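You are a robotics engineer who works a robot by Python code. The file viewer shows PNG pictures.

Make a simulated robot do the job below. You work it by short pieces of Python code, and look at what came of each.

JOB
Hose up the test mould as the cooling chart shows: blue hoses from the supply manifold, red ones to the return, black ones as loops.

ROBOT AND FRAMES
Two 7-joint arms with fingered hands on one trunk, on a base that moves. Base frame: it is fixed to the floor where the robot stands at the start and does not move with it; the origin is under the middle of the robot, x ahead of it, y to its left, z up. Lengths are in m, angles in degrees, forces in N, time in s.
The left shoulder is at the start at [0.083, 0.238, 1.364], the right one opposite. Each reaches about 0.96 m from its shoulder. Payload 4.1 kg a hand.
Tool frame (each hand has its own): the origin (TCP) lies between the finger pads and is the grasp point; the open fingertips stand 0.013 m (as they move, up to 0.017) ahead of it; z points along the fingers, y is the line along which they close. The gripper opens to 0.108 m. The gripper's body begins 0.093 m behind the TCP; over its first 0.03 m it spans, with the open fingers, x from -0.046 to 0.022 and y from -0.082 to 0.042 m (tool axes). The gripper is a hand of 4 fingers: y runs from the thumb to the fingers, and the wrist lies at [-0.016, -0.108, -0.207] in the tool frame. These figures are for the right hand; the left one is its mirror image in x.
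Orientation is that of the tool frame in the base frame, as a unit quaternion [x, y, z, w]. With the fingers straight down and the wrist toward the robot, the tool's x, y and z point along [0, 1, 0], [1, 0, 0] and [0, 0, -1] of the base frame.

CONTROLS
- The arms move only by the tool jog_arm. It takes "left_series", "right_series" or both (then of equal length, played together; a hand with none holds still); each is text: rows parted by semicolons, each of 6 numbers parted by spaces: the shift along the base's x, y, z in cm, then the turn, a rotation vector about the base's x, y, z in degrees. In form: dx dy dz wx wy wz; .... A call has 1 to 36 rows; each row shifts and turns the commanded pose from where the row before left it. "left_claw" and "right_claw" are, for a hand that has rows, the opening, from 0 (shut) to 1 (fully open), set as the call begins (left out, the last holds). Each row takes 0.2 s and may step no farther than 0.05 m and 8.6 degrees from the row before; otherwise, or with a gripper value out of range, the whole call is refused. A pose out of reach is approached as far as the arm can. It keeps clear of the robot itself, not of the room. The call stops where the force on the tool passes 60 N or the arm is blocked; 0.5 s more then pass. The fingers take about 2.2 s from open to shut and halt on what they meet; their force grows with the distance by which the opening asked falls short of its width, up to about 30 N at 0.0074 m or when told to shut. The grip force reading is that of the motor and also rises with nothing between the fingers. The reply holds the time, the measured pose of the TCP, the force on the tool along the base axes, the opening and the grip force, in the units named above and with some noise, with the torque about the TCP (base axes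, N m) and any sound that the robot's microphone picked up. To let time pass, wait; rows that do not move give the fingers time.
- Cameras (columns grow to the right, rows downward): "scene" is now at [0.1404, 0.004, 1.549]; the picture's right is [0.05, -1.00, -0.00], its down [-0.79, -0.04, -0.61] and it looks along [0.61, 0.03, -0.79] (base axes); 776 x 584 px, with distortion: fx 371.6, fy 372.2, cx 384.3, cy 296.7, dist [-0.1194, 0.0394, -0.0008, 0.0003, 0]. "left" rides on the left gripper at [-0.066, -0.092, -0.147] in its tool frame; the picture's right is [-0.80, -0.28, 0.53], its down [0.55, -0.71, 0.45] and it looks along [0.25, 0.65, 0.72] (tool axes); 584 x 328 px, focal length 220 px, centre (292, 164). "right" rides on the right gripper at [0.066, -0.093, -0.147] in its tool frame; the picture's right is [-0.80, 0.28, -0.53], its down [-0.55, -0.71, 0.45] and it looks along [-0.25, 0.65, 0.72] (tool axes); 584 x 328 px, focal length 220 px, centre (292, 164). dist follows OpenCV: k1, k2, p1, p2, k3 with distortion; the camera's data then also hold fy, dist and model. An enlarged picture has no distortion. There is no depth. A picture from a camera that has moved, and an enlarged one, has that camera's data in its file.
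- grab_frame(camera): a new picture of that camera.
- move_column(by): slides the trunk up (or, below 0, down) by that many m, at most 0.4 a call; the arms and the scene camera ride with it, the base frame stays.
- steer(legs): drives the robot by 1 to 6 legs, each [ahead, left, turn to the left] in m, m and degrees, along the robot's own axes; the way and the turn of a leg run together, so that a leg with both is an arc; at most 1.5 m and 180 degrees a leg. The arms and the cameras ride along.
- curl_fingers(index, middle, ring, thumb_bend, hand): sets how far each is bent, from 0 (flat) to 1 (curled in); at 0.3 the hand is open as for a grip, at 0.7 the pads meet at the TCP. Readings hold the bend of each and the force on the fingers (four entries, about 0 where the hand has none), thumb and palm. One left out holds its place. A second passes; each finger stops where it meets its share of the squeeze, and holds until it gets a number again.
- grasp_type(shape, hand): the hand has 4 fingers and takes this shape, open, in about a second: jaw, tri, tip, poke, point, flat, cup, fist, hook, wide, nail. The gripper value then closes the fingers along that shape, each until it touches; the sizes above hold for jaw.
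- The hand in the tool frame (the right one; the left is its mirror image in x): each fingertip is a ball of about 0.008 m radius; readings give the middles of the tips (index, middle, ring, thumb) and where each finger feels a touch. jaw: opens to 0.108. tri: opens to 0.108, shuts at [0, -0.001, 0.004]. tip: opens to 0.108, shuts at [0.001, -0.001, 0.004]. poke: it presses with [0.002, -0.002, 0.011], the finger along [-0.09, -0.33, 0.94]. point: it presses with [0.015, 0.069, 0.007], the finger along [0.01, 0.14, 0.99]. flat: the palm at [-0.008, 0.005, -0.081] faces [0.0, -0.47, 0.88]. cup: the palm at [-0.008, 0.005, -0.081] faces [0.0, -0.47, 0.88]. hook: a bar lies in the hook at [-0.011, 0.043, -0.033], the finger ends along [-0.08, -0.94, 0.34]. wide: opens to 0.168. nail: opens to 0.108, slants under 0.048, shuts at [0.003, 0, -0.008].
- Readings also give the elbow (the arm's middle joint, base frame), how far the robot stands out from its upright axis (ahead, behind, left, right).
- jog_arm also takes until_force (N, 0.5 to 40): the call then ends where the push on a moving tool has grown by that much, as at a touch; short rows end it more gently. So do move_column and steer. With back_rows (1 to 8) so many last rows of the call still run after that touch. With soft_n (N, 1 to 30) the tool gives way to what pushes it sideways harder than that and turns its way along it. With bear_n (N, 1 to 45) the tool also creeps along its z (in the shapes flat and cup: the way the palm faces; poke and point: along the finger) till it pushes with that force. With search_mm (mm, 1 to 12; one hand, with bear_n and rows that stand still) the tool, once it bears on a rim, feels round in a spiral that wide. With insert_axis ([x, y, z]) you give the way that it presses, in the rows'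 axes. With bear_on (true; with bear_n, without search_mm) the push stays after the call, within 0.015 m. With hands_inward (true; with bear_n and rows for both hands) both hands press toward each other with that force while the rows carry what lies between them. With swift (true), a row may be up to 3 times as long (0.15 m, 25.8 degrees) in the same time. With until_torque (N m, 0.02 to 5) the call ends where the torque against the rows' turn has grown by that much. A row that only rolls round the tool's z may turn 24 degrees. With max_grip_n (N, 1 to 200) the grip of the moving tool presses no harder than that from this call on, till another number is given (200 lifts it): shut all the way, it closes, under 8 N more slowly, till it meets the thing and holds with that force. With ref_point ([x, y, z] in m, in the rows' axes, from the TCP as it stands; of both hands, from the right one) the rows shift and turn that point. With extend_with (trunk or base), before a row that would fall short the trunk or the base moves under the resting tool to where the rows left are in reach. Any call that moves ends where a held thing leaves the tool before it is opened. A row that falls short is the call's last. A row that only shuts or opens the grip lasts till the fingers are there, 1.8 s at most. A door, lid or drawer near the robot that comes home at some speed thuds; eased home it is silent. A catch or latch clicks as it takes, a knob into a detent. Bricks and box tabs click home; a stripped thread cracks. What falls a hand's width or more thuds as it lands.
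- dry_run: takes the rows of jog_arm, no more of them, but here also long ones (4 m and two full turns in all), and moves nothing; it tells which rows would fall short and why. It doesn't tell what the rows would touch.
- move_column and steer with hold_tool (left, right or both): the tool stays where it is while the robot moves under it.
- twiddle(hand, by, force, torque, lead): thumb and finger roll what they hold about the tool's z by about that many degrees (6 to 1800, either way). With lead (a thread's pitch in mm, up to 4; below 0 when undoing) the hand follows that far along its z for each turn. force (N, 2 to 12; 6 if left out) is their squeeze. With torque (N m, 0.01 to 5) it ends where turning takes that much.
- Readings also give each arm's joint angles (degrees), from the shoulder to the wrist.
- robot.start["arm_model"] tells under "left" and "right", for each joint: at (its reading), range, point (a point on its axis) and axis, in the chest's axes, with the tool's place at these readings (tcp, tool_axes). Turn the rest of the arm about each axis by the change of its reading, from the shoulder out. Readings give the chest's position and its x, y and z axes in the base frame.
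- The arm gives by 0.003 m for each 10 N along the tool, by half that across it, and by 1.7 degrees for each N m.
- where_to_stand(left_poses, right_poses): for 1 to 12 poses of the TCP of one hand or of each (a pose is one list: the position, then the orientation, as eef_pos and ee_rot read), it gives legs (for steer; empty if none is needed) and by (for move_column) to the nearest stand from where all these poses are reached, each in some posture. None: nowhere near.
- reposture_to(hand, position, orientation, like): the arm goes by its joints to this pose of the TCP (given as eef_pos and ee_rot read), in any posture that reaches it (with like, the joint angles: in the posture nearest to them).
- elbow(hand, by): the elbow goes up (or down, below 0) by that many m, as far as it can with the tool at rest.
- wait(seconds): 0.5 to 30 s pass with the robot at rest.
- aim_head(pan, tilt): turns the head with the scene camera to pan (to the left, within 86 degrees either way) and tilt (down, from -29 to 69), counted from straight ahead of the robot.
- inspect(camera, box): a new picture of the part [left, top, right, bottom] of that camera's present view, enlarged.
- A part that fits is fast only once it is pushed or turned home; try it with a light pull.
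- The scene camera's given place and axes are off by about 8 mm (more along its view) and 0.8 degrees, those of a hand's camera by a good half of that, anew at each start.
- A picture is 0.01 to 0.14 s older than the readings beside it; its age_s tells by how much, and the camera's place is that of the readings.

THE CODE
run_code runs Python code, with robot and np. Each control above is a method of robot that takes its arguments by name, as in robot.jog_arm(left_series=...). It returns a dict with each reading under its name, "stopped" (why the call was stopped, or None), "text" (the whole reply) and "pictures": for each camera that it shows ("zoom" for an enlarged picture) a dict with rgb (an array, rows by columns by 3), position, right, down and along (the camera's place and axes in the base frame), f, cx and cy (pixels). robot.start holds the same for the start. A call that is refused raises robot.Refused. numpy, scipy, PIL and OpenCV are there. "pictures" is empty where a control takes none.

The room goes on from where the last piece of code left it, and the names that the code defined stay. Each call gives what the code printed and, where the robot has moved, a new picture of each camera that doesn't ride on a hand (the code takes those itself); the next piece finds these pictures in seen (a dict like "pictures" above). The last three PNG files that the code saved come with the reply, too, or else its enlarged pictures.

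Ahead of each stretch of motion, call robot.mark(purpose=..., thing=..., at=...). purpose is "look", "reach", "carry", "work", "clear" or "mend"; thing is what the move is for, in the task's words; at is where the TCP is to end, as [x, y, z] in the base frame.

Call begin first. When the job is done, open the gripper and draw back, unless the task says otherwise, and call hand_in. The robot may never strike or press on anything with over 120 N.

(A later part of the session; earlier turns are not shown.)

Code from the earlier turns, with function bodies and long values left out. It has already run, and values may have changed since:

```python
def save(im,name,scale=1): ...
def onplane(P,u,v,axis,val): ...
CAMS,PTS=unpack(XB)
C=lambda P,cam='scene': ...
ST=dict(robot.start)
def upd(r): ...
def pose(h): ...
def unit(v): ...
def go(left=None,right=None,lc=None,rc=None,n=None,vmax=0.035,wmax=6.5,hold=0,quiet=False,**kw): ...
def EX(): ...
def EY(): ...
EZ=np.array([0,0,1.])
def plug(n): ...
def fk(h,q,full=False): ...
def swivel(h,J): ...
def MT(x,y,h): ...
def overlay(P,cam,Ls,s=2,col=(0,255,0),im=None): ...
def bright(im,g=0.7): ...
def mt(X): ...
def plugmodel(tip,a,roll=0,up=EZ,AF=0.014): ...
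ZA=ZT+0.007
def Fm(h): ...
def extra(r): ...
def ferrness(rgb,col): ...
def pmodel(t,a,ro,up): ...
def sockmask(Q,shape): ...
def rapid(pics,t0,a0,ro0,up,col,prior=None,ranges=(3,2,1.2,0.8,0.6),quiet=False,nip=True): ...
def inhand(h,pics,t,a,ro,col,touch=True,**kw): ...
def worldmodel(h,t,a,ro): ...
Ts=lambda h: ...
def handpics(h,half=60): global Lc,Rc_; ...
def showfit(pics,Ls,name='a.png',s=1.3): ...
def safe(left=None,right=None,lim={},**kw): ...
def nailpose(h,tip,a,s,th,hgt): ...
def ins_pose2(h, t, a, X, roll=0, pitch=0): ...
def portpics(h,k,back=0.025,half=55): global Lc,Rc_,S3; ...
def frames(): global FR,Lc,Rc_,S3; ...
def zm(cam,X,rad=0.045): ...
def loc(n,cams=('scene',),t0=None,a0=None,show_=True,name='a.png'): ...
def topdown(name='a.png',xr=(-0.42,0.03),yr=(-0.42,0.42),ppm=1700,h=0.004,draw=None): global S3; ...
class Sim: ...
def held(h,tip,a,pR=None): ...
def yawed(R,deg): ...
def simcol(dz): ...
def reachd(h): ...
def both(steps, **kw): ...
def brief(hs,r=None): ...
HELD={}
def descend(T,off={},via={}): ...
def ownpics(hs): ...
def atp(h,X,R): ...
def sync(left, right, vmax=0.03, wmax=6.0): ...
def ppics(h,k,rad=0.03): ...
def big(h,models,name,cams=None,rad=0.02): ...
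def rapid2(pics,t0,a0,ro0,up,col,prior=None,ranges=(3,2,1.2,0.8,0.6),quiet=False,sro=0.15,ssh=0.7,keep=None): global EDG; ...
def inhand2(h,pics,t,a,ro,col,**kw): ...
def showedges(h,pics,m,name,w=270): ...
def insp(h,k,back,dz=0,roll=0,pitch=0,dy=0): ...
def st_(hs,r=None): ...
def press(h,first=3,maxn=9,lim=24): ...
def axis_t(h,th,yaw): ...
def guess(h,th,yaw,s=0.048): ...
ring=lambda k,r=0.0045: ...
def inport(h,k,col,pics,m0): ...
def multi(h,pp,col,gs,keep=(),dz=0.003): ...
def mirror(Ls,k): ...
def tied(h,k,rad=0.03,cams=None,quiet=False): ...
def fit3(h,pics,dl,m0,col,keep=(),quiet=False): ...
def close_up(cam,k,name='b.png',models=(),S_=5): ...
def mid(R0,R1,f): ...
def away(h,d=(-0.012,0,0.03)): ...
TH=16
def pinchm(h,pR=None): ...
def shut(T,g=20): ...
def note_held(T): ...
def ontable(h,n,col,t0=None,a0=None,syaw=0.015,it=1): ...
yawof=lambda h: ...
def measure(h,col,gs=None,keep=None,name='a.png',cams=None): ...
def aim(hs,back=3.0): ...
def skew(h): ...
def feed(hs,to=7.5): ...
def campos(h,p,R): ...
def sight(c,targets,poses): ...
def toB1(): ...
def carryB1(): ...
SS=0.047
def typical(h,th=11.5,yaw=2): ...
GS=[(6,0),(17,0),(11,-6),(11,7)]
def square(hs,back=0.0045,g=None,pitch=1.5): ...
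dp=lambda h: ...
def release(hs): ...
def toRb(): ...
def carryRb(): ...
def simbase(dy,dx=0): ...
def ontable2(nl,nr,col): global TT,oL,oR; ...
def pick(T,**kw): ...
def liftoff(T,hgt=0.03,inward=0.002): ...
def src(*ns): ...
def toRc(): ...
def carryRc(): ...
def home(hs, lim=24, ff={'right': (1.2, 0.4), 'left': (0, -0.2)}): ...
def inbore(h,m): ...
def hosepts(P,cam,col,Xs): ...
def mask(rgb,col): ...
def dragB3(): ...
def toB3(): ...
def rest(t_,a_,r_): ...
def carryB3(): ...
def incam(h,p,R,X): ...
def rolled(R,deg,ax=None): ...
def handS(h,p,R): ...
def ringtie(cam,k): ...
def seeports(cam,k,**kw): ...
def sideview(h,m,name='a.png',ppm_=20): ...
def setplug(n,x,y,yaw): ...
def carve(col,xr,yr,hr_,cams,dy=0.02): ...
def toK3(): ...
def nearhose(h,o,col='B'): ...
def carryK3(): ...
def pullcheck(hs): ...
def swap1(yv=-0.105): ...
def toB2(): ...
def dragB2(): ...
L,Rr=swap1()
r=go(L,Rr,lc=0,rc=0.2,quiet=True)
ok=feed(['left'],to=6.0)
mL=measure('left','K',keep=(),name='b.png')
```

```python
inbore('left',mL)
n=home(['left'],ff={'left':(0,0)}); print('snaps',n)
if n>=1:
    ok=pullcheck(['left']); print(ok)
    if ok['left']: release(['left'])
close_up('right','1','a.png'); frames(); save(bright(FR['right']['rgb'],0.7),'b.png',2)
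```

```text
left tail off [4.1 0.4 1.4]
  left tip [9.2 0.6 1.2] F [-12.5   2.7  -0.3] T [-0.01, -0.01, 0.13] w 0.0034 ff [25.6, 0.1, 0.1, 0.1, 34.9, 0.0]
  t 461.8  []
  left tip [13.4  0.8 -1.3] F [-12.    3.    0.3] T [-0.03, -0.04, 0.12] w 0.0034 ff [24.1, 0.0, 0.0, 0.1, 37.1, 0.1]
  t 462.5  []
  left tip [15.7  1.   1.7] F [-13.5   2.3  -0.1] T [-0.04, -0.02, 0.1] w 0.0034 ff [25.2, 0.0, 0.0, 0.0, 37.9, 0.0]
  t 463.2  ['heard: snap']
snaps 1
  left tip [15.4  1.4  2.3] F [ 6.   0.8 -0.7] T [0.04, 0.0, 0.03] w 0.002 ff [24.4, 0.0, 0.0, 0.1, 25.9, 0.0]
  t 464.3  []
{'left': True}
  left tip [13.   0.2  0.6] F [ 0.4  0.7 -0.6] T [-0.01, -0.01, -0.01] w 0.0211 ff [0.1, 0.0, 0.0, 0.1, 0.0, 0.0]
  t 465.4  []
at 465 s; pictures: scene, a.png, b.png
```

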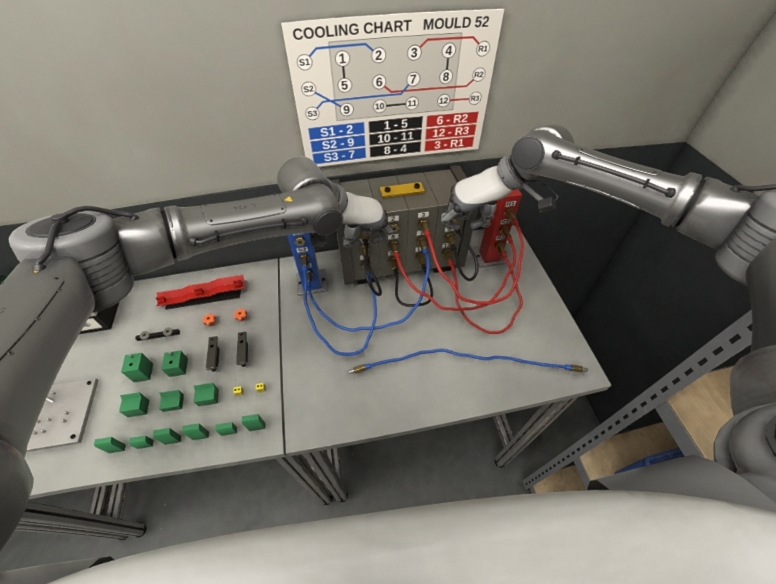

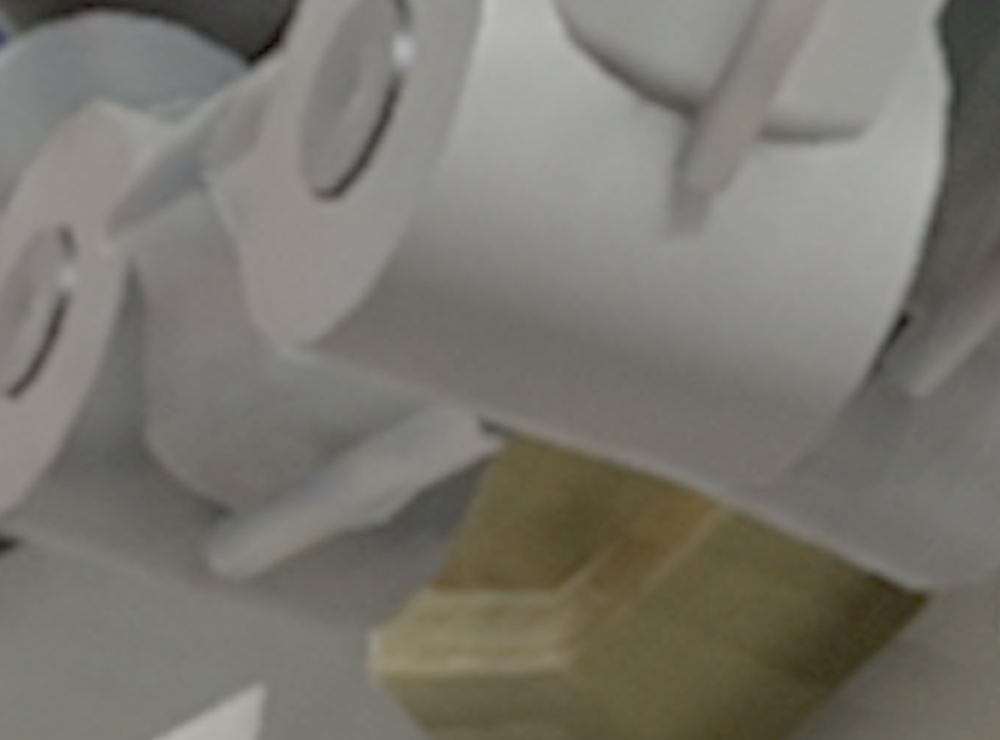

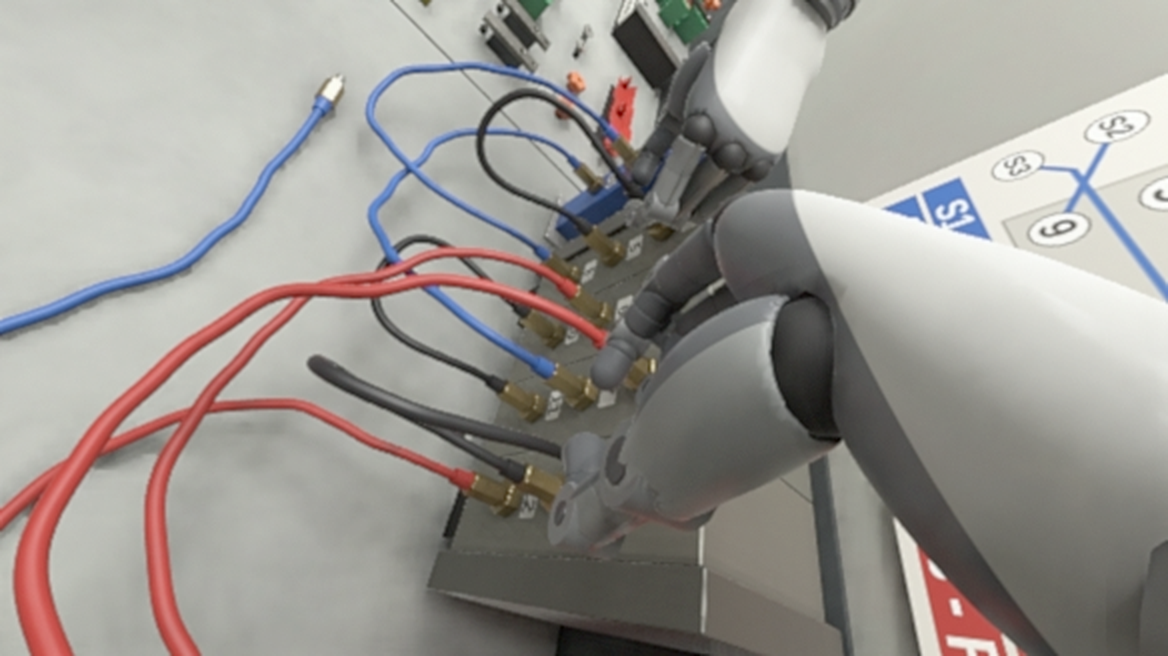

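```python
hr=nailpose('right',*plug('B2R'),SS,TH,0.026)
robot.mark(purpose='reach',thing='blue hose for S1-2 (elbow down, clear of the shelf)',at=list(map(float,hr[0])))
r=upd(robot.elbow(hand='right',by=-0.12)); print(r['stopped'],ST['right_elbow'],ST['right_joint angles']); brief(['right'])
print(round(swivel('right',fk('right',ST['right_joint angles'],True)[2])))
aL=unit(EY()+EX()*0.1); tL=MT(-0.237,0.06,0.007)+aL*SS; hl=nailpose('left',tL,aL,SS,TH,0.026)
def toB2():
    a,b=pose('left')[1],pose('right')[1]
    L=[away('left',(-0.014,0,0.03)),atp('left',MT(-0.12,0.12,0.245),mid(a,hl[1],0.1)),atp('left',MT(-0.215,0.135,0.225),mid(a,hl[1],0.4)),atp('left',MT(-0.26,0.14,0.16),mid(a,hl[1],0.72)),atp('left',MT(-0.265,0.135,0.115),mid(a,hl[1],0.85))]
    Rr=[atp('right',MT(-0.10,-0.11,0.24),mid(b,hr[1],0.12)),atp('right',MT(-0.19,-0.14,0.235),mid(b,hr[1],0.45)),atp('right',MT(-0.28,-0.22,0.15),mid(b,hr[1],0.85)),(hr[0]+EZ*0.03,hr[1]),(*hr,0.015)]
    return sync(L,Rr,vmax=0.035)
def carryB2():
    Rl=pose('left')[1]; Rr_=pose('right')[1]; a=pinchm('left'); b=pinchm('right')
    L=[atp('left',MT(a[0]-0.008,a[1]-0.004,0.085),Rl),atp('left',MT(-0.255,0.12,0.19),yawed(Rl,-15)),atp('left',MT(-0.17,0.235,0.245),yawed(Rl,-52)),insp('left','S1',0.035,0.025),(*insp('left','S1',0.014,0.002),0.018),(*insp('left','S1',0.010),0.005)]
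    Rr=[atp('right',MT(b[0]+0.012,b[1]+0.03,b[2]+0.02),yawed(Rr_,4)),atp('right',MT(-0.275,-0.24,0.23),yawed(Rr_,28)),atp('right',MT(-0.18,-0.03,0.26),yawed(Rr_,70)),insp('right','2',0.04,0.03),(*insp('right','2',0.014,0.002),0.018),(*insp('right','2',0.010),0.005)]
    return sync(L,Rr)
for h in HELD: HELD[h]=typical(h,11.5,4)
with Sim() as s:
    s.go(*toB2()); s.go(None,[nailpose('right',*plug('B2R'),SS,TH,0.006)]); s.go(None,dragB2()); s.go([(hl[0]+EZ*0.03,hl[1]),hl],None); s.go(*carryB2())
    PS={h:pose(h) for h in ('left','right')}
    for h,o,k in (('left','right','2'),('right','left','S1')):
        c=campos(h,*PS[h]); T_=[PTS[k],PTS[k]-EX()*0.01,PTS[k]-EX()*0.025]; print(h,'cam->',k,sight(c,T_,{o:PS[o]}),sight(c,T_,{h:PS[h]}))
```

```text
None [0.3127, -0.2192, 1.2289] [38.2, 44.2, -24.0, 93.4, 78.1, -75.9, -55.5]
  right pinch [ -72.7 -104.6  235.7] h i/t 235.0 236.3 F [-0.4 -0.5 -0.2] w 0.0225 ff [0.1, 0.0, 0.0, 0.1, 0.1, 0.0]
59
25 rows; near: {'l mould': (8, 0, 8), 'r table': (7, 24, 11), 'r shelf': (49, 3, 22)} ik err {'left': np.float64(0.2), 'right': np.float64(0.0)} joint margin {'left': (14, np.int64(6)), 'right': (13, np.int64(4))} TCP gap max 0.468
   left end q [  41.   18.  -84.  110.    0. -101.   75.] elbow [0.335 0.541 1.144]
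   right end q [-15.  29. -11. 109. -12. -64.  38.] elbow [-0.006 -0.169  1.084]
2 rows; near: {'r table': (-9, 1, 11)} ik err {'left': np.float64(0.1), 'right': np.float64(0.0)} joint margin {'left': (14, np.int64(6)), 'right': (37, np.int64(4))} TCP gap max 0.464
   right end q [-15.  28. -12. 105. -13. -61.  39.] elbow [-0.006 -0.163  1.081]
7 rows; near: {'r table': (2, 0, 11)} ik err {'left': np.float64(0.1), 'right': np.float64(0.0)} joint margin {'left': (14, np.int64(6)), 'right': (21, np.int64(4))} TCP gap max 0.52
   right end q [-16.  43.   0. 123.  10. -71.  29.] elbow [-0.009 -0.252  1.144]
6 rows; near: {'l table': (7, 5, 11)} ik err {'left': np.float64(0.2), 'right': np.float64(0.0)} joint margin {'left': (14, np.int64(6)), 'right': (21, np.int64(4))} TCP gap max 0.504
   left end q [ 41.   1. -86.  79.  -0. -93.  86.] elbow [0.316 0.434 1.126]
27 rows; near: {'l table': (20, 0, 11), 'l manif': (21, 26, 8), 'r mould': (26, 26, 8)} ik err {'left': np.float64(0.1), 'right': np.float64(0.1)} joint margin {'left': (7, np.int64(6)), 'right': (8, np.int64(4))} TCP gap max 0.456
   left end q [ 67.  47. -78.  94.  86. -38. -30.] elbow [0.406 0.675 1.352]
   right end q [ 47.  35. -40.  88.  76. -68. -50.] elbow [ 0.366 -0.155  1.229]
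left cam-> 2 [19, 13, 7] [-2, 1, 7]
right cam-> S1 [19, 13, 7] [-3, 1, 7]
at 467 s; pictures: scene
```

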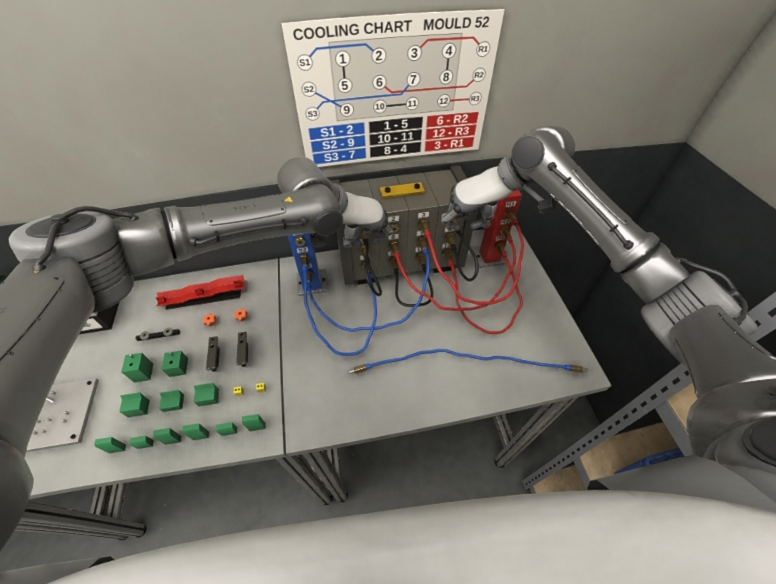

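```python
L,Rr=toB2(); safe(L,Rr,lim={'mould':-5,'manif':-5})
robot.mark(purpose='reach',thing='blue hose for S1-2',at=list(map(float,hr[0])))
r=go(L,Rr,lc=0.2,rc=0.2,quiet=True); brief(['left','right'],r)
print(ST['left_elbow'],ST['right_elbow'],ST['left_joint angles'],ST['right_joint angles'])
frames(); oR=ontable('right','B2R','B',it=2); TT={'right':oR[:2]}
save(bright(overlay(oR[3][0][0],'right',plugmodel(*oR[:3]),1.6),0.6),'a.png')
```

```text
25 rows; near: {'l mould': (8, 0, 8), 'r table': (7, 24, 11), 'r shelf': (49, 3, 22)} ik err {'left': np.float64(0.2), 'right': np.float64(0.0)} joint margin {'left': (14, np.int64(6)), 'right': (13, np.int64(4))} TCP gap max 0.468
   left end q [  41.   18.  -84.  110.    0. -101.   75.] elbow [0.335 0.541 1.144]
   right end q [-15.  29. -11. 109. -12. -64.  38.] elbow [-0.006 -0.169  1.084]
  left pinch [-264.3  134.3  115.5] h i/t 115.7 115.4 F [ 0.  -1.2 -0.3] w 0.0209 ff [0.1, 0.0, 0.0, 0.0, 0.0, 0.0]
  right pinch [-329.6 -304.8   26.1] h i/t 26.3 25.9 F [ 0.4  0.2 -0.1] w 0.0225 ff [0.0, 0.0, 0.0, 0.0, 0.0, 0.1]
  t 472.6 None []
[0.3306, 0.5403, 1.1398] [-0.0038, -0.1579, 1.0775] [40.9, 17.2, -83.6, 109.4, -0.8, -100.0, 74.2] [-14.0, 26.6, -9.8, 107.5, -12.6, -63.5, 35.8]
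  edges [('right', 34, 22, 0)] moved [ 1.1 -1.3  0.   0.  -0.2  0.4] shifts [ 0. -0.] sd mm [0.1 0.3 0.2] deg [0.2 0.5]
  edges [('right', 34, 20, 0)] moved [ 0.  -0.  -0.  -0.  -0.1  0.3] shifts [ 0. -0.] sd mm [0.1 0.3 0.2] deg [0.2 0.5]
B2R pinch pt [-331.9 -306.     7. ] yaw -110.6 roll 2  before [-332.9 -304.7    7. ]
at 473 s; pictures: scene, a.png
```

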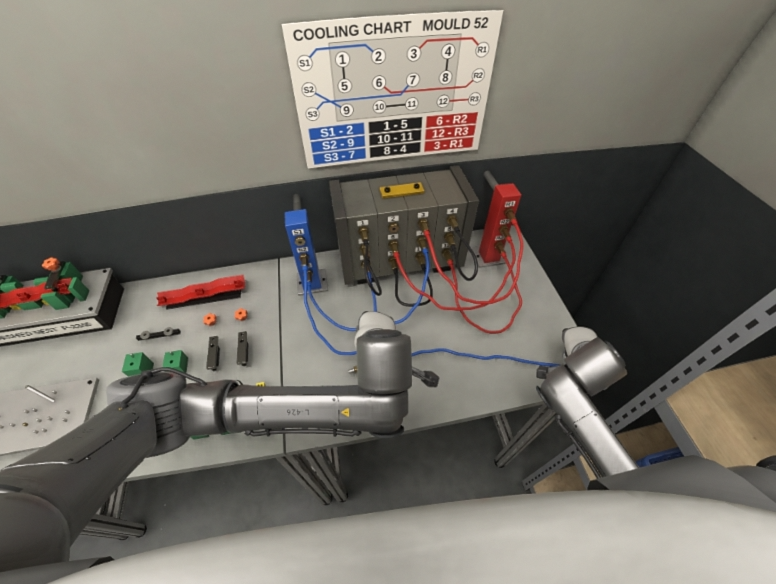

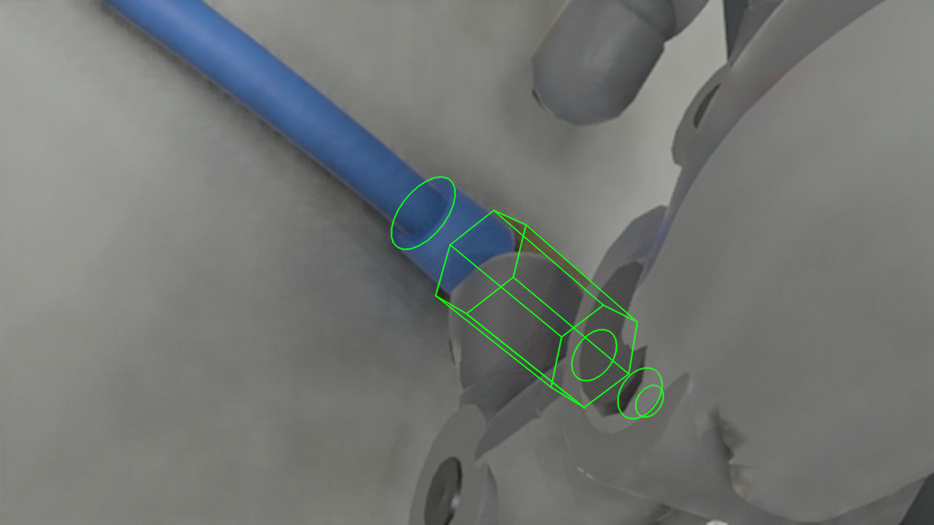

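```python
pick(TT)
robot.mark(purpose='carry',thing='blue hose, drawn clear of the fitted loop',at=list(map(float,MT(-0.335,-0.372,0.155))))
liftoff(TT,inward=0.0)
HELD['right']=typical('right',11.5,4)
Rr=dragB2(); safe(None,Rr,lim={'table':-12})
r=go(None,Rr,rc=0,quiet=True,vmax=0.025,max_grip_n=13); brief(['right'],r); print(skew('right'),ST['right_elbow'])
frames(); topdown('a.png'); save(bright(FR['left']['rgb'],0.7),'b.png',2)
```

```text
right pinch [-333.5 -304.2   10.6] h i/t 11.0 10.3 F [-0.6 -0.7  2.1] w 0.0219 ff [0.0, 0.1, 0.0, 0.1, 2.1, 0.0]
  t 474.4 stopped in row 6 (right hand): the force on the tool changed by as much as was asked; the commanded pose now lies on the row's line, as far along as the tool got ["stopped in row 6 (right hand): the force on the tool changed by as much as was asked; the commanded pose now lies on the row's line, as far along as the tool got"]
  right pinch [-333.6 -304.2   10.6] h i/t 11.0 10.3 F [0.7 0.2 2.4] w 0.0216 ff [0.0, 0.0, 0.1, 0.0, 2.2, 0.0]
  t 475.0 None []
  right pinch [-333.7 -303.4    9.9] h i/t 10.2 9.6 F [-0.9 -1.4  2.4] w 0.0069 ff [6.6, 0.0, 0.0, 0.1, 7.3, 0.1]
  t 476.9 None []
  right pinch [-333.4 -302.9    9.9] h i/t 10.2 9.6 F [-0.5 -0.6  1.7] w 0.0068 ff [11.9, 0.0, 0.0, 0.0, 13.4, 0.0]
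  t 477.8 None []
right s 0.0484 held [-0.043   0.0005  0.0073] [-0.963  0.027  0.27 ] touch [[0.0033, 0.0053, -0.0073], None, None, [0.0016, -0.0055, -0.0061]]
  right pinch [-333.3 -302.8   29.6] h i/t 29.9 29.3 F [-0.1  0.1 -0.5] w 0.006 ff [6.4, 0.1, 0.0, 0.0, 6.4, 0.0]
  t 479.0 None []
[([[0.0022, 0.0053, -0.0065], None, None, [0.0009, -0.0055, -0.0067]], 1.6)]
6 rows; near: {'r table': (25, 0, 11), 'r shelf': (49, 5, 18)} ik err {'left': np.float64(0.0), 'right': np.float64(0.0)} joint margin {'left': (15, np.int64(6)), 'right': (21, np.int64(4))} TCP gap max 0.521
   right end q [-16.  41.   2. 122.  10. -71.  26.] elbow [-0.011 -0.243  1.135]
  right pinch [-335.3 -372.4  151.7] h i/t 151.4 152.0 F [-0.5 -0.2 -0.4] w 0.0056 ff [5.6, 0.0, 0.0, 0.0, 5.4, 0.0]
  t 481.0 None []
1.2000000000000002 [-0.0122, -0.2375, 1.1317]
at 481 s; pictures: scene, a.png, b.png
```

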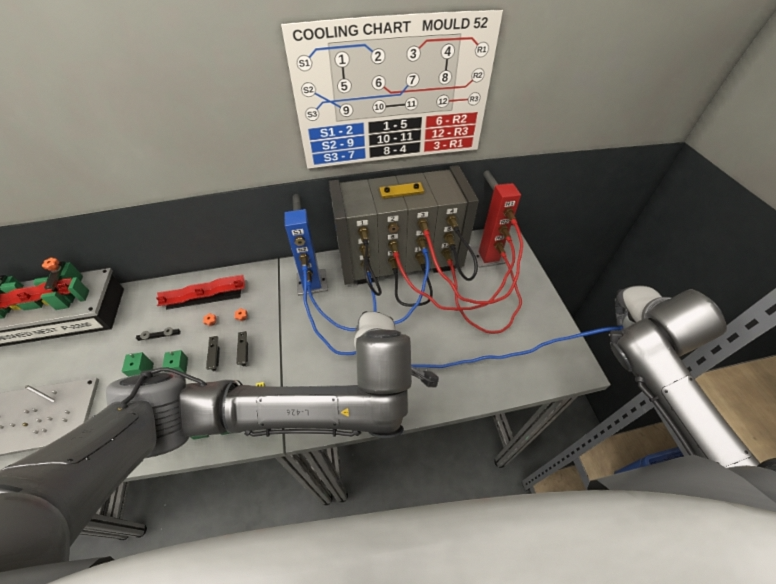

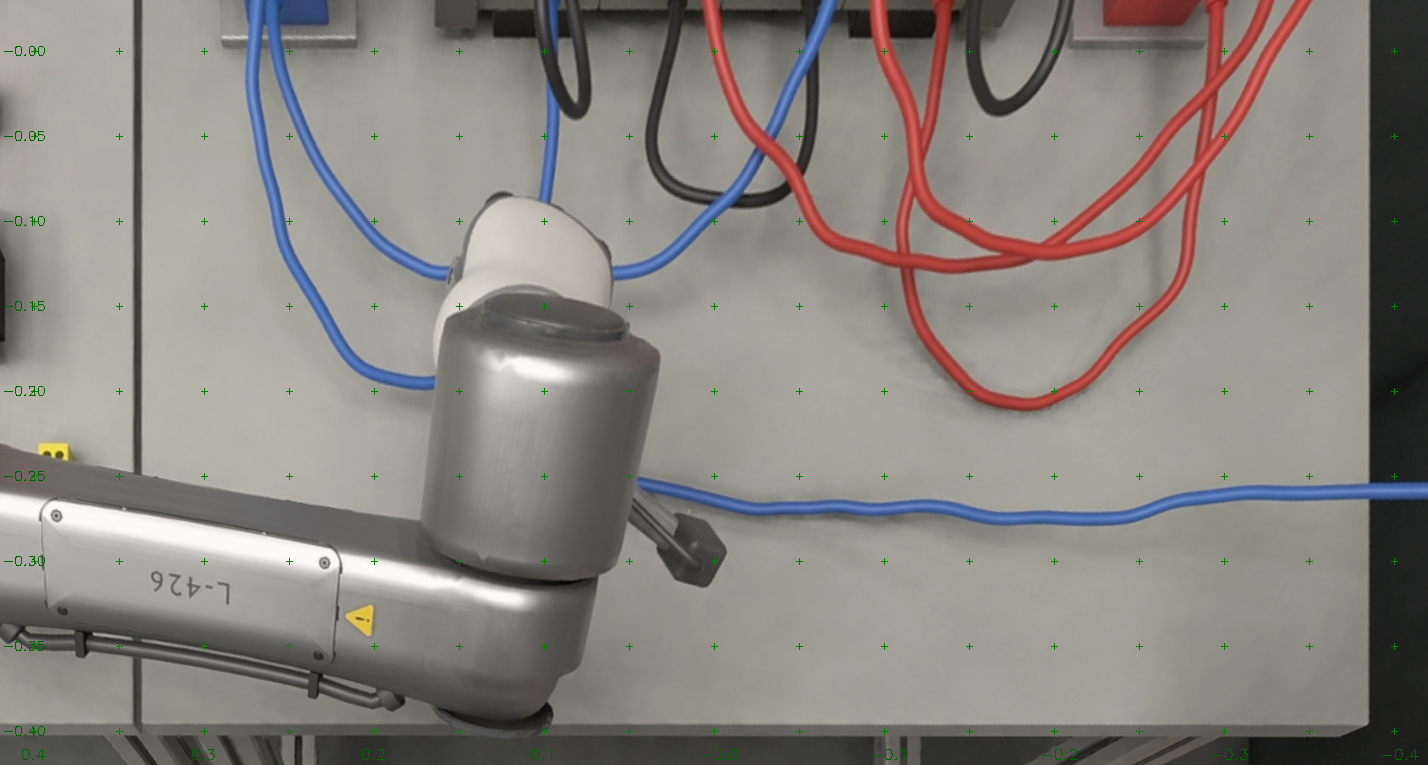

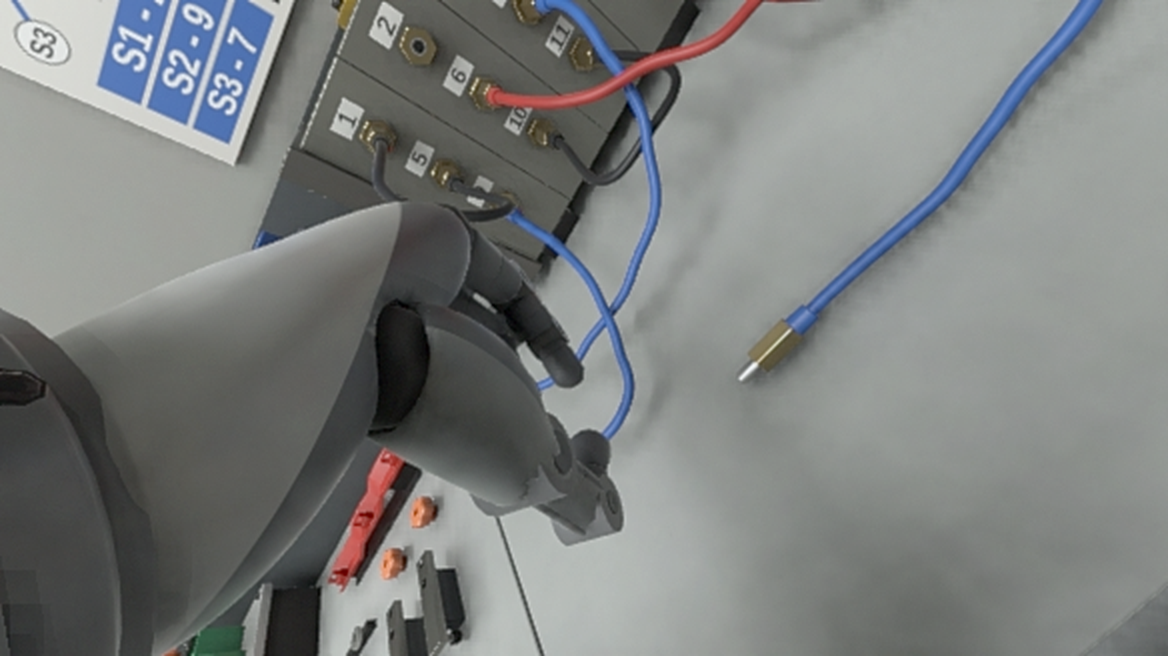

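```python
Q=C(FR['left'],'left'); t0=onplane(Q,740/2,380/2,2,ZA); f0=onplane(Q,808/2,313/2,2,ZA); a0=unit(t0-f0); print(mt(t0),mt(f0),np.linalg.norm(t0-f0))
oL=ontable('left','B2L','B',t0=t0,a0=a0,syaw=0.05,it=3)
PTS['B2L.t']=oL[0]; PTS['B2L.f']=oL[0]-oL[1]*0.052
hl=nailpose('left',*plug('B2L'),SS,TH,0.026); c=mt(oL[0]-oL[1]*SS)
L=[atp('left',MT(c[0]-0.012,c[1]+0.02,0.085),mid(pose('left')[1],hl[1],0.8)),(hl[0]+EZ*0.022,hl[1]),(*hl,0.015)]
safe(L,None)
P_,rad=handS('left',*nailpose('left',*plug('B2L'),SS,TH,0.009)); print(np.c_[np.array([mt(x) for x in P_])*1000,rad*1000].round(0)[[0,1,2,4,5,8,10]])
robot.mark(purpose='reach',thing='other plug of the blue hose',at=list(map(float,hl[0])))
r=go(L,None,lc=0.21,quiet=True); brief(['left'],r)
frames(); oL=ontable('left','B2L','B',syaw=0.03,it=2); TT={'left':oL[:2]}
save(bright(overlay(oL[3][0][0],'left',plugmodel(*oL[:3]),1.6),0.6),'a.png')
```

```text
[-0.2449  0.1027  0.007 ] [-0.2531  0.0528  0.007 ] 0.05060788429846604
  edges [('left', 73, 15, 0)] moved [-0.2 -0.2  0.  -0.   0.1  0.8] shifts [-0. -0.] sd mm [0.2 0.1 0.2] deg [0.2 0.4]
  edges [('left', 73, 15, 0)] moved [-0.  -0.   0.  -0.   0.   0.8] shifts [-0. -0.] sd mm [0.2 0.1 0.2] deg [0.2 0.4]
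  edges [('left', 73, 16, 0)] moved [-0.   0.   0.  -0.   0.   0.8] shifts [-0. -0.] sd mm [0.2 0.1 0.2] deg [0.2 0.4]
B2L pinch pt [-252.6   57.2    7. ] yaw 80.5 roll 5  before [-236.1  143.7    7. ]
7 rows; near: {'l table': (7, 6, 11), 'r shelf': (47, 0, 18)} ik err {'left': np.float64(0.1), 'right': np.float64(0.0)} joint margin {'left': (14, np.int64(6)), 'right': (22, np.int64(4))} TCP gap max 0.507
   left end q [ 40.   1. -87.  80.  -2. -92.  84.] elbow [0.307 0.436 1.123]
[[-240.   58.   -0.    8.]
 [-229.   49.   15.   10.]
 [-214.   38.   37.   11.]
 [-223.   22.   81.   13.]
 [-216.   54.   43.   11.]
 [-219.   72.   53.   10.]
 [-225.   70.   94.   13.]]
  left pinch [-253.2   54.3   26.5] h i/t 26.7 26.3 F [-0.  -0.2  0.1] w 0.0209 ff [0.0, 0.1, 0.0, 0.0, 0.0, 0.0]
  t 482.8 None []
  edges [('left', 29, 21, 0)] moved [-0.2  2.  -0.   0.   0.6 -0.2] shifts [-0.  0.] sd mm [0.2 0.2 0.2] deg [0.2 0.7]
  edges [('left', 30, 21, 0)] moved [ 0.   0.  -0.  -0.   0.1 -0.1] shifts [-0. -0.] sd mm [0.2 0.2 0.2] deg [0.2 0.7]
B2L pinch pt [-252.8   59.2    7. ] yaw 79.4 roll -1  before [-252.6   57.2    7. ]
at 483 s; pictures: scene, a.png
```

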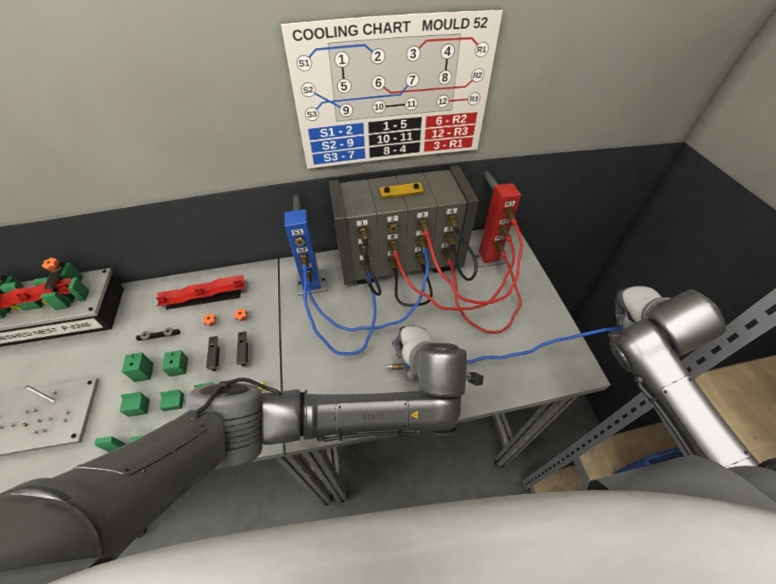

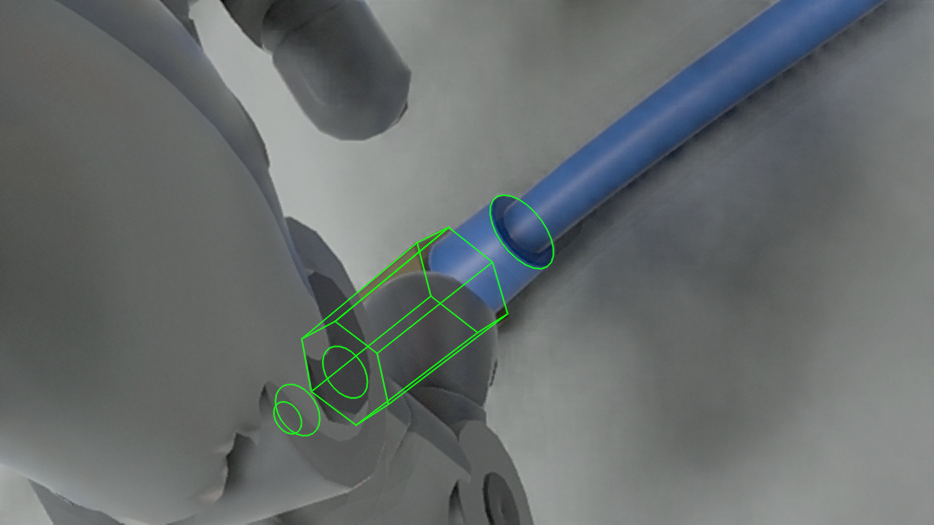

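```python
pick(TT)
robot.mark(purpose='carry',thing='blue hose to S1 and port 2',at=list(map(float,PTS['S1']-EX()*0.055)))
liftoff(TT,inward=0.003)
HELD['left']=typical('left',12,4); HELD['right']=typical('right',11.5,4)
KK={'left':'S1','right':'2'}; ROLL={'left':0,'right':0}
def carryB2():
    Rl=pose('left')[1]; Rr_=pose('right')[1]; a=pinchm('left'); b=pinchm('right')
    L=[atp('left',MT(a[0]-0.005,a[1]+0.002,0.09),Rl),atp('left',MT(-0.25,0.12,0.195),yawed(Rl,-14)),atp('left',MT(-0.17,0.235,0.245),yawed(Rl,-50)),insp('left','S1',0.035,0.025),(*insp('left','S1',0.014,0.002),0.018),(*insp('left','S1',0.010),0.005)]
    Rr=[atp('right',MT(b[0]+0.012,b[1]+0.025,b[2]+0.015),yawed(Rr_,4)),atp('right',MT(-0.27,-0.25,0.225),yawed(Rr_,28)),atp('right',MT(-0.18,-0.035,0.26),yawed(Rr_,70)),insp('right','2',0.04,0.03),(*insp('right','2',0.014,0.002),0.018),(*insp('right','2',0.010),0.005)]
    return sync(L,Rr)
L,Rr=carryB2(); safe(L,Rr,lim={'table':-12})
r=go(L,Rr,lc=0,rc=0,quiet=True,max_grip_n=12); st_(['left','right'],r); print([round(float(skew(h)),1) for h in ('left','right')],ST['left_elbow'],ST['right_elbow'],ST['chest position'])
RT={('right','S1'),('left','2')}
mL=measure('left','B',gs=GS,name='a.png'); mR=measure('right','B',gs=GS,name='b.png')
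```

```text
left pinch [-253.3   59.6    9.6] h i/t 9.2 10.0 F [-0.4 -0.6 -1.2] w 0.0229 ff [0.1, 0.0, 0.1, 0.0, 0.0, 0.0]
  t 484.7 stopped in row 6 (left hand): the force on the tool changed by as much as was asked; the commanded pose now lies on the row's line, as far along as the tool got ["stopped in row 6 (left hand): the force on the tool changed by as much as was asked; the commanded pose now lies on the row's line, as far along as the tool got"]
  left pinch [-254.4   59.2    8.8] h i/t 8.5 9.2 F [ 0.4 -0.   4.8] w 0.023 ff [0.6, 0.0, 0.0, 0.1, 4.2, 0.0]
  t 485.6 None []
  left pinch [-254.9   58.     8.6] h i/t 8.4 8.9 F [ 0.6 -1.1  2.1] w 0.0097 ff [3.6, 0.0, 0.0, 0.0, 3.8, 0.1]
  t 486.7 None []
  left pinch [-255.4   57.6    9.2] h i/t 9.0 9.4 F [0.5 0.2 2.7] w 0.0082 ff [10.0, 0.1, 0.1, 0.1, 12.3, 0.0]
  t 487.6 None []
left s 0.048 held [ 0.0428 -0.0004  0.0065] [0.962 0.023 0.273] touch [[-0.0008, 0.0062, -0.0059], None, None, [-0.0006, -0.0071, -0.0027]]
  left pinch [-256.3   55.6   30.9] h i/t 30.7 31.1 F [0.5 0.7 0. ] w 0.0069 ff [6.7, 0.1, 0.0, 0.0, 6.1, 0.0]
  t 488.8 None []
[([[-0.0017, 0.0057, -0.0057], None, None, [0.0004, -0.0059, -0.0037]], 0.5)]
27 rows; near: {'l table': (25, 0, 11), 'l manif': (22, 26, 8), 'r mould': (26, 26, 8)} ik err {'left': np.float64(0.1), 'right': np.float64(0.1)} joint margin {'left': (11, np.int64(6)), 'right': (9, np.int64(4))} TCP gap max 0.454
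   left end q [ 66.  46. -77.  93.  85. -38. -31.] elbow [0.403 0.67  1.348]
   right end q [ 46.  34. -39.  87.  75. -69. -50.] elbow [ 0.363 -0.151  1.226]
  left tip [-9.1  0.5  0.9] F [-0.4  0.1 -1.2] T [0.01, 0.03, -0.01] w 0.0037 ff [10.4, 0.0, 0.1, 0.0, 10.2, 0.0]
  right tip [-9.5  2.2 -2. ] F [0.  0.2 0.2] T [-0.01, -0.01, 0.0] w 0.004 ff [5.6, 0.1, 0.0, 0.0, 5.4, 0.0]
  t 495.3  []
[2.2, 0.1] [0.4051, 0.6761, 1.3471] [0.3578, -0.1534, 1.2196] [-0.0012, 0.2468, 1.4175]
  tie left []
  tie right [('S1', [-0.4, -0.1, -0.7], 80)]
  tie scene []
  edges [('left', 4, 16, 0), ('right', 98, 9, 49), ('scene', 42, 10, 0)] moved [-0.1 -0.  -0.   0.  -0.  -0.1] shifts [-0.3  0.1 -0.3  0.2 -0.2  0.2] sd mm [0.4 0.3 0.4] deg [0.3 0.3]
  left tip [0.0414 0.0064 0.0055] theta 12.7 yaw 7.9 roll 81.5
tip rel port (mm) [-10.7  -2.8   0.2] axis yaw,pitch [-3.8 -0.7]
  tie right []
  tie left [('2', [0.6, 0.7, -1.0], 84)]
  tie scene []
  edges [('right', 0, 1, 0), ('left', 79, 10, 39), ('scene', 47, 13, 0)] moved [-0.2  0.3  0.2 -0.  -0.   0.1] shifts [-0.   0.1  0.1  0.2  0.1 -0.1] sd mm [0.5 0.5 0.5] deg [0.3 0.3]
  right tip [-0.0434  0.0037  0.0059] theta 13.7 yaw 4.1 roll 98.4
tip rel port (mm) [-9.3  2.6 -3.1] axis yaw,pitch [ 0.1 -2.3]
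at 495 s; pictures: scene, a.png, b.png
```

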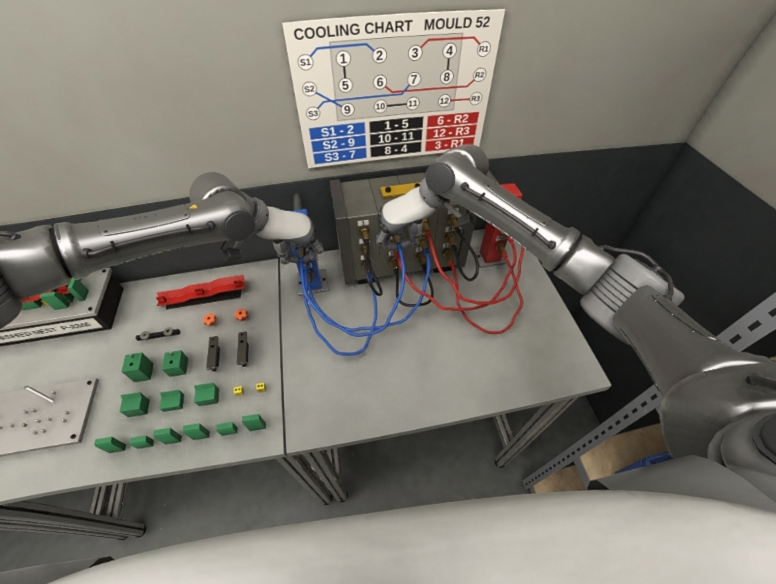

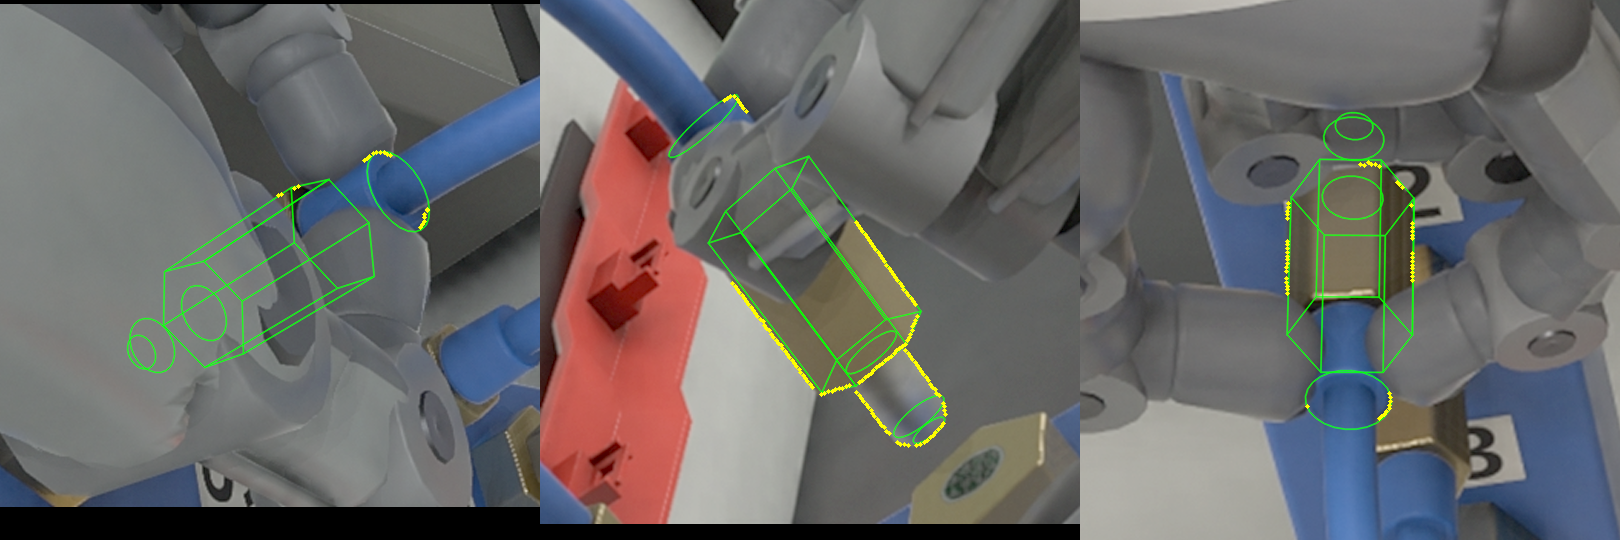

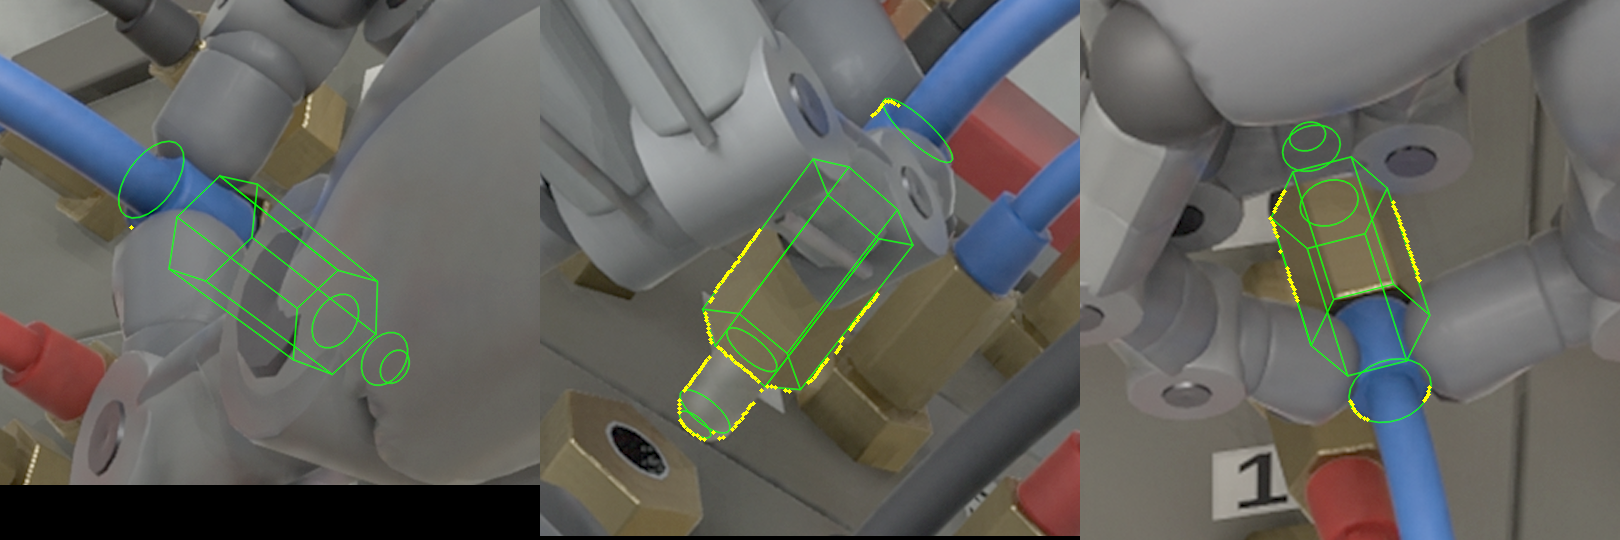

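```python
HELD['left']=mL; HELD['right']=mR
robot.mark(purpose='work',thing='blue hose plugs into S1 and port 2',at=list(map(float,pose('left')[0]+EX()*0.025)))
square(['left','right'],back=0.005,pitch=0.6)
mL=measure('left','B',name='c.png'); mR=measure('right','B',name='c.png'); sideview('left',mL,'a.png'); sideview('right',mR,'b.png')
```

```text
left tip [-5.3 -0.3 -0.9] F [ 0.1 -0.6 -0.6] T [0.02, 0.0, -0.05] w 0.0037 ff [10.3, 0.1, 0.0, 0.0, 10.2, 0.0]
  right tip [-4.4 -0.9  0.7] F [ 0.5  0.3 -0.6] T [0.01, -0.01, -0.04] w 0.004 ff [5.5, 0.0, 0.1, 0.0, 5.4, 0.0]
  t 496.8  []
  skew [2.2, 0.1]
  tie left []
  tie right [('S1', [-0.7, -0.1, -1.0], 78)]
  tie scene []
  edges [('left', 5, 18, 0), ('right', 84, 9, 37), ('scene', 39, 10, 0)] moved [-0.2  0.6  0.2 -0.2 -0.   0.2] shifts [-0.6  0.4 -0.5 -0.2  0.2  0.2] sd mm [0.4 0.3 0.4] deg [0.3 0.3]
  left tip [0.0414 0.0056 0.0053] theta 12.7 yaw 7.7 roll 82.7
tip rel port (mm) [-5.4  0.4 -0.7] axis yaw,pitch [0.3 0.4]
  tie right []
  tie left [('2', [-0.2, 0.4, -1.2], 86)]
  tie scene []
  edges [('right', 1, 1, 0), ('left', 87, 10, 39), ('scene', 32, 13, 0)] moved [-0.4  0.1 -0.6  0.   0.1 -0.1] shifts [-0.   0.   0.2  0.2  0.2 -0.1] sd mm [0.5 0.4 0.4] deg [0.4 0.3]
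  right tip [-0.0429  0.0037  0.0062] theta 13.5 yaw 4.1 roll 97.7
tip rel port (mm) [-4.9 -0.8  0.2] axis yaw,pitch [0.1 0.9]
at 497 s; pictures: scene, c.png, a.png, b.png
```

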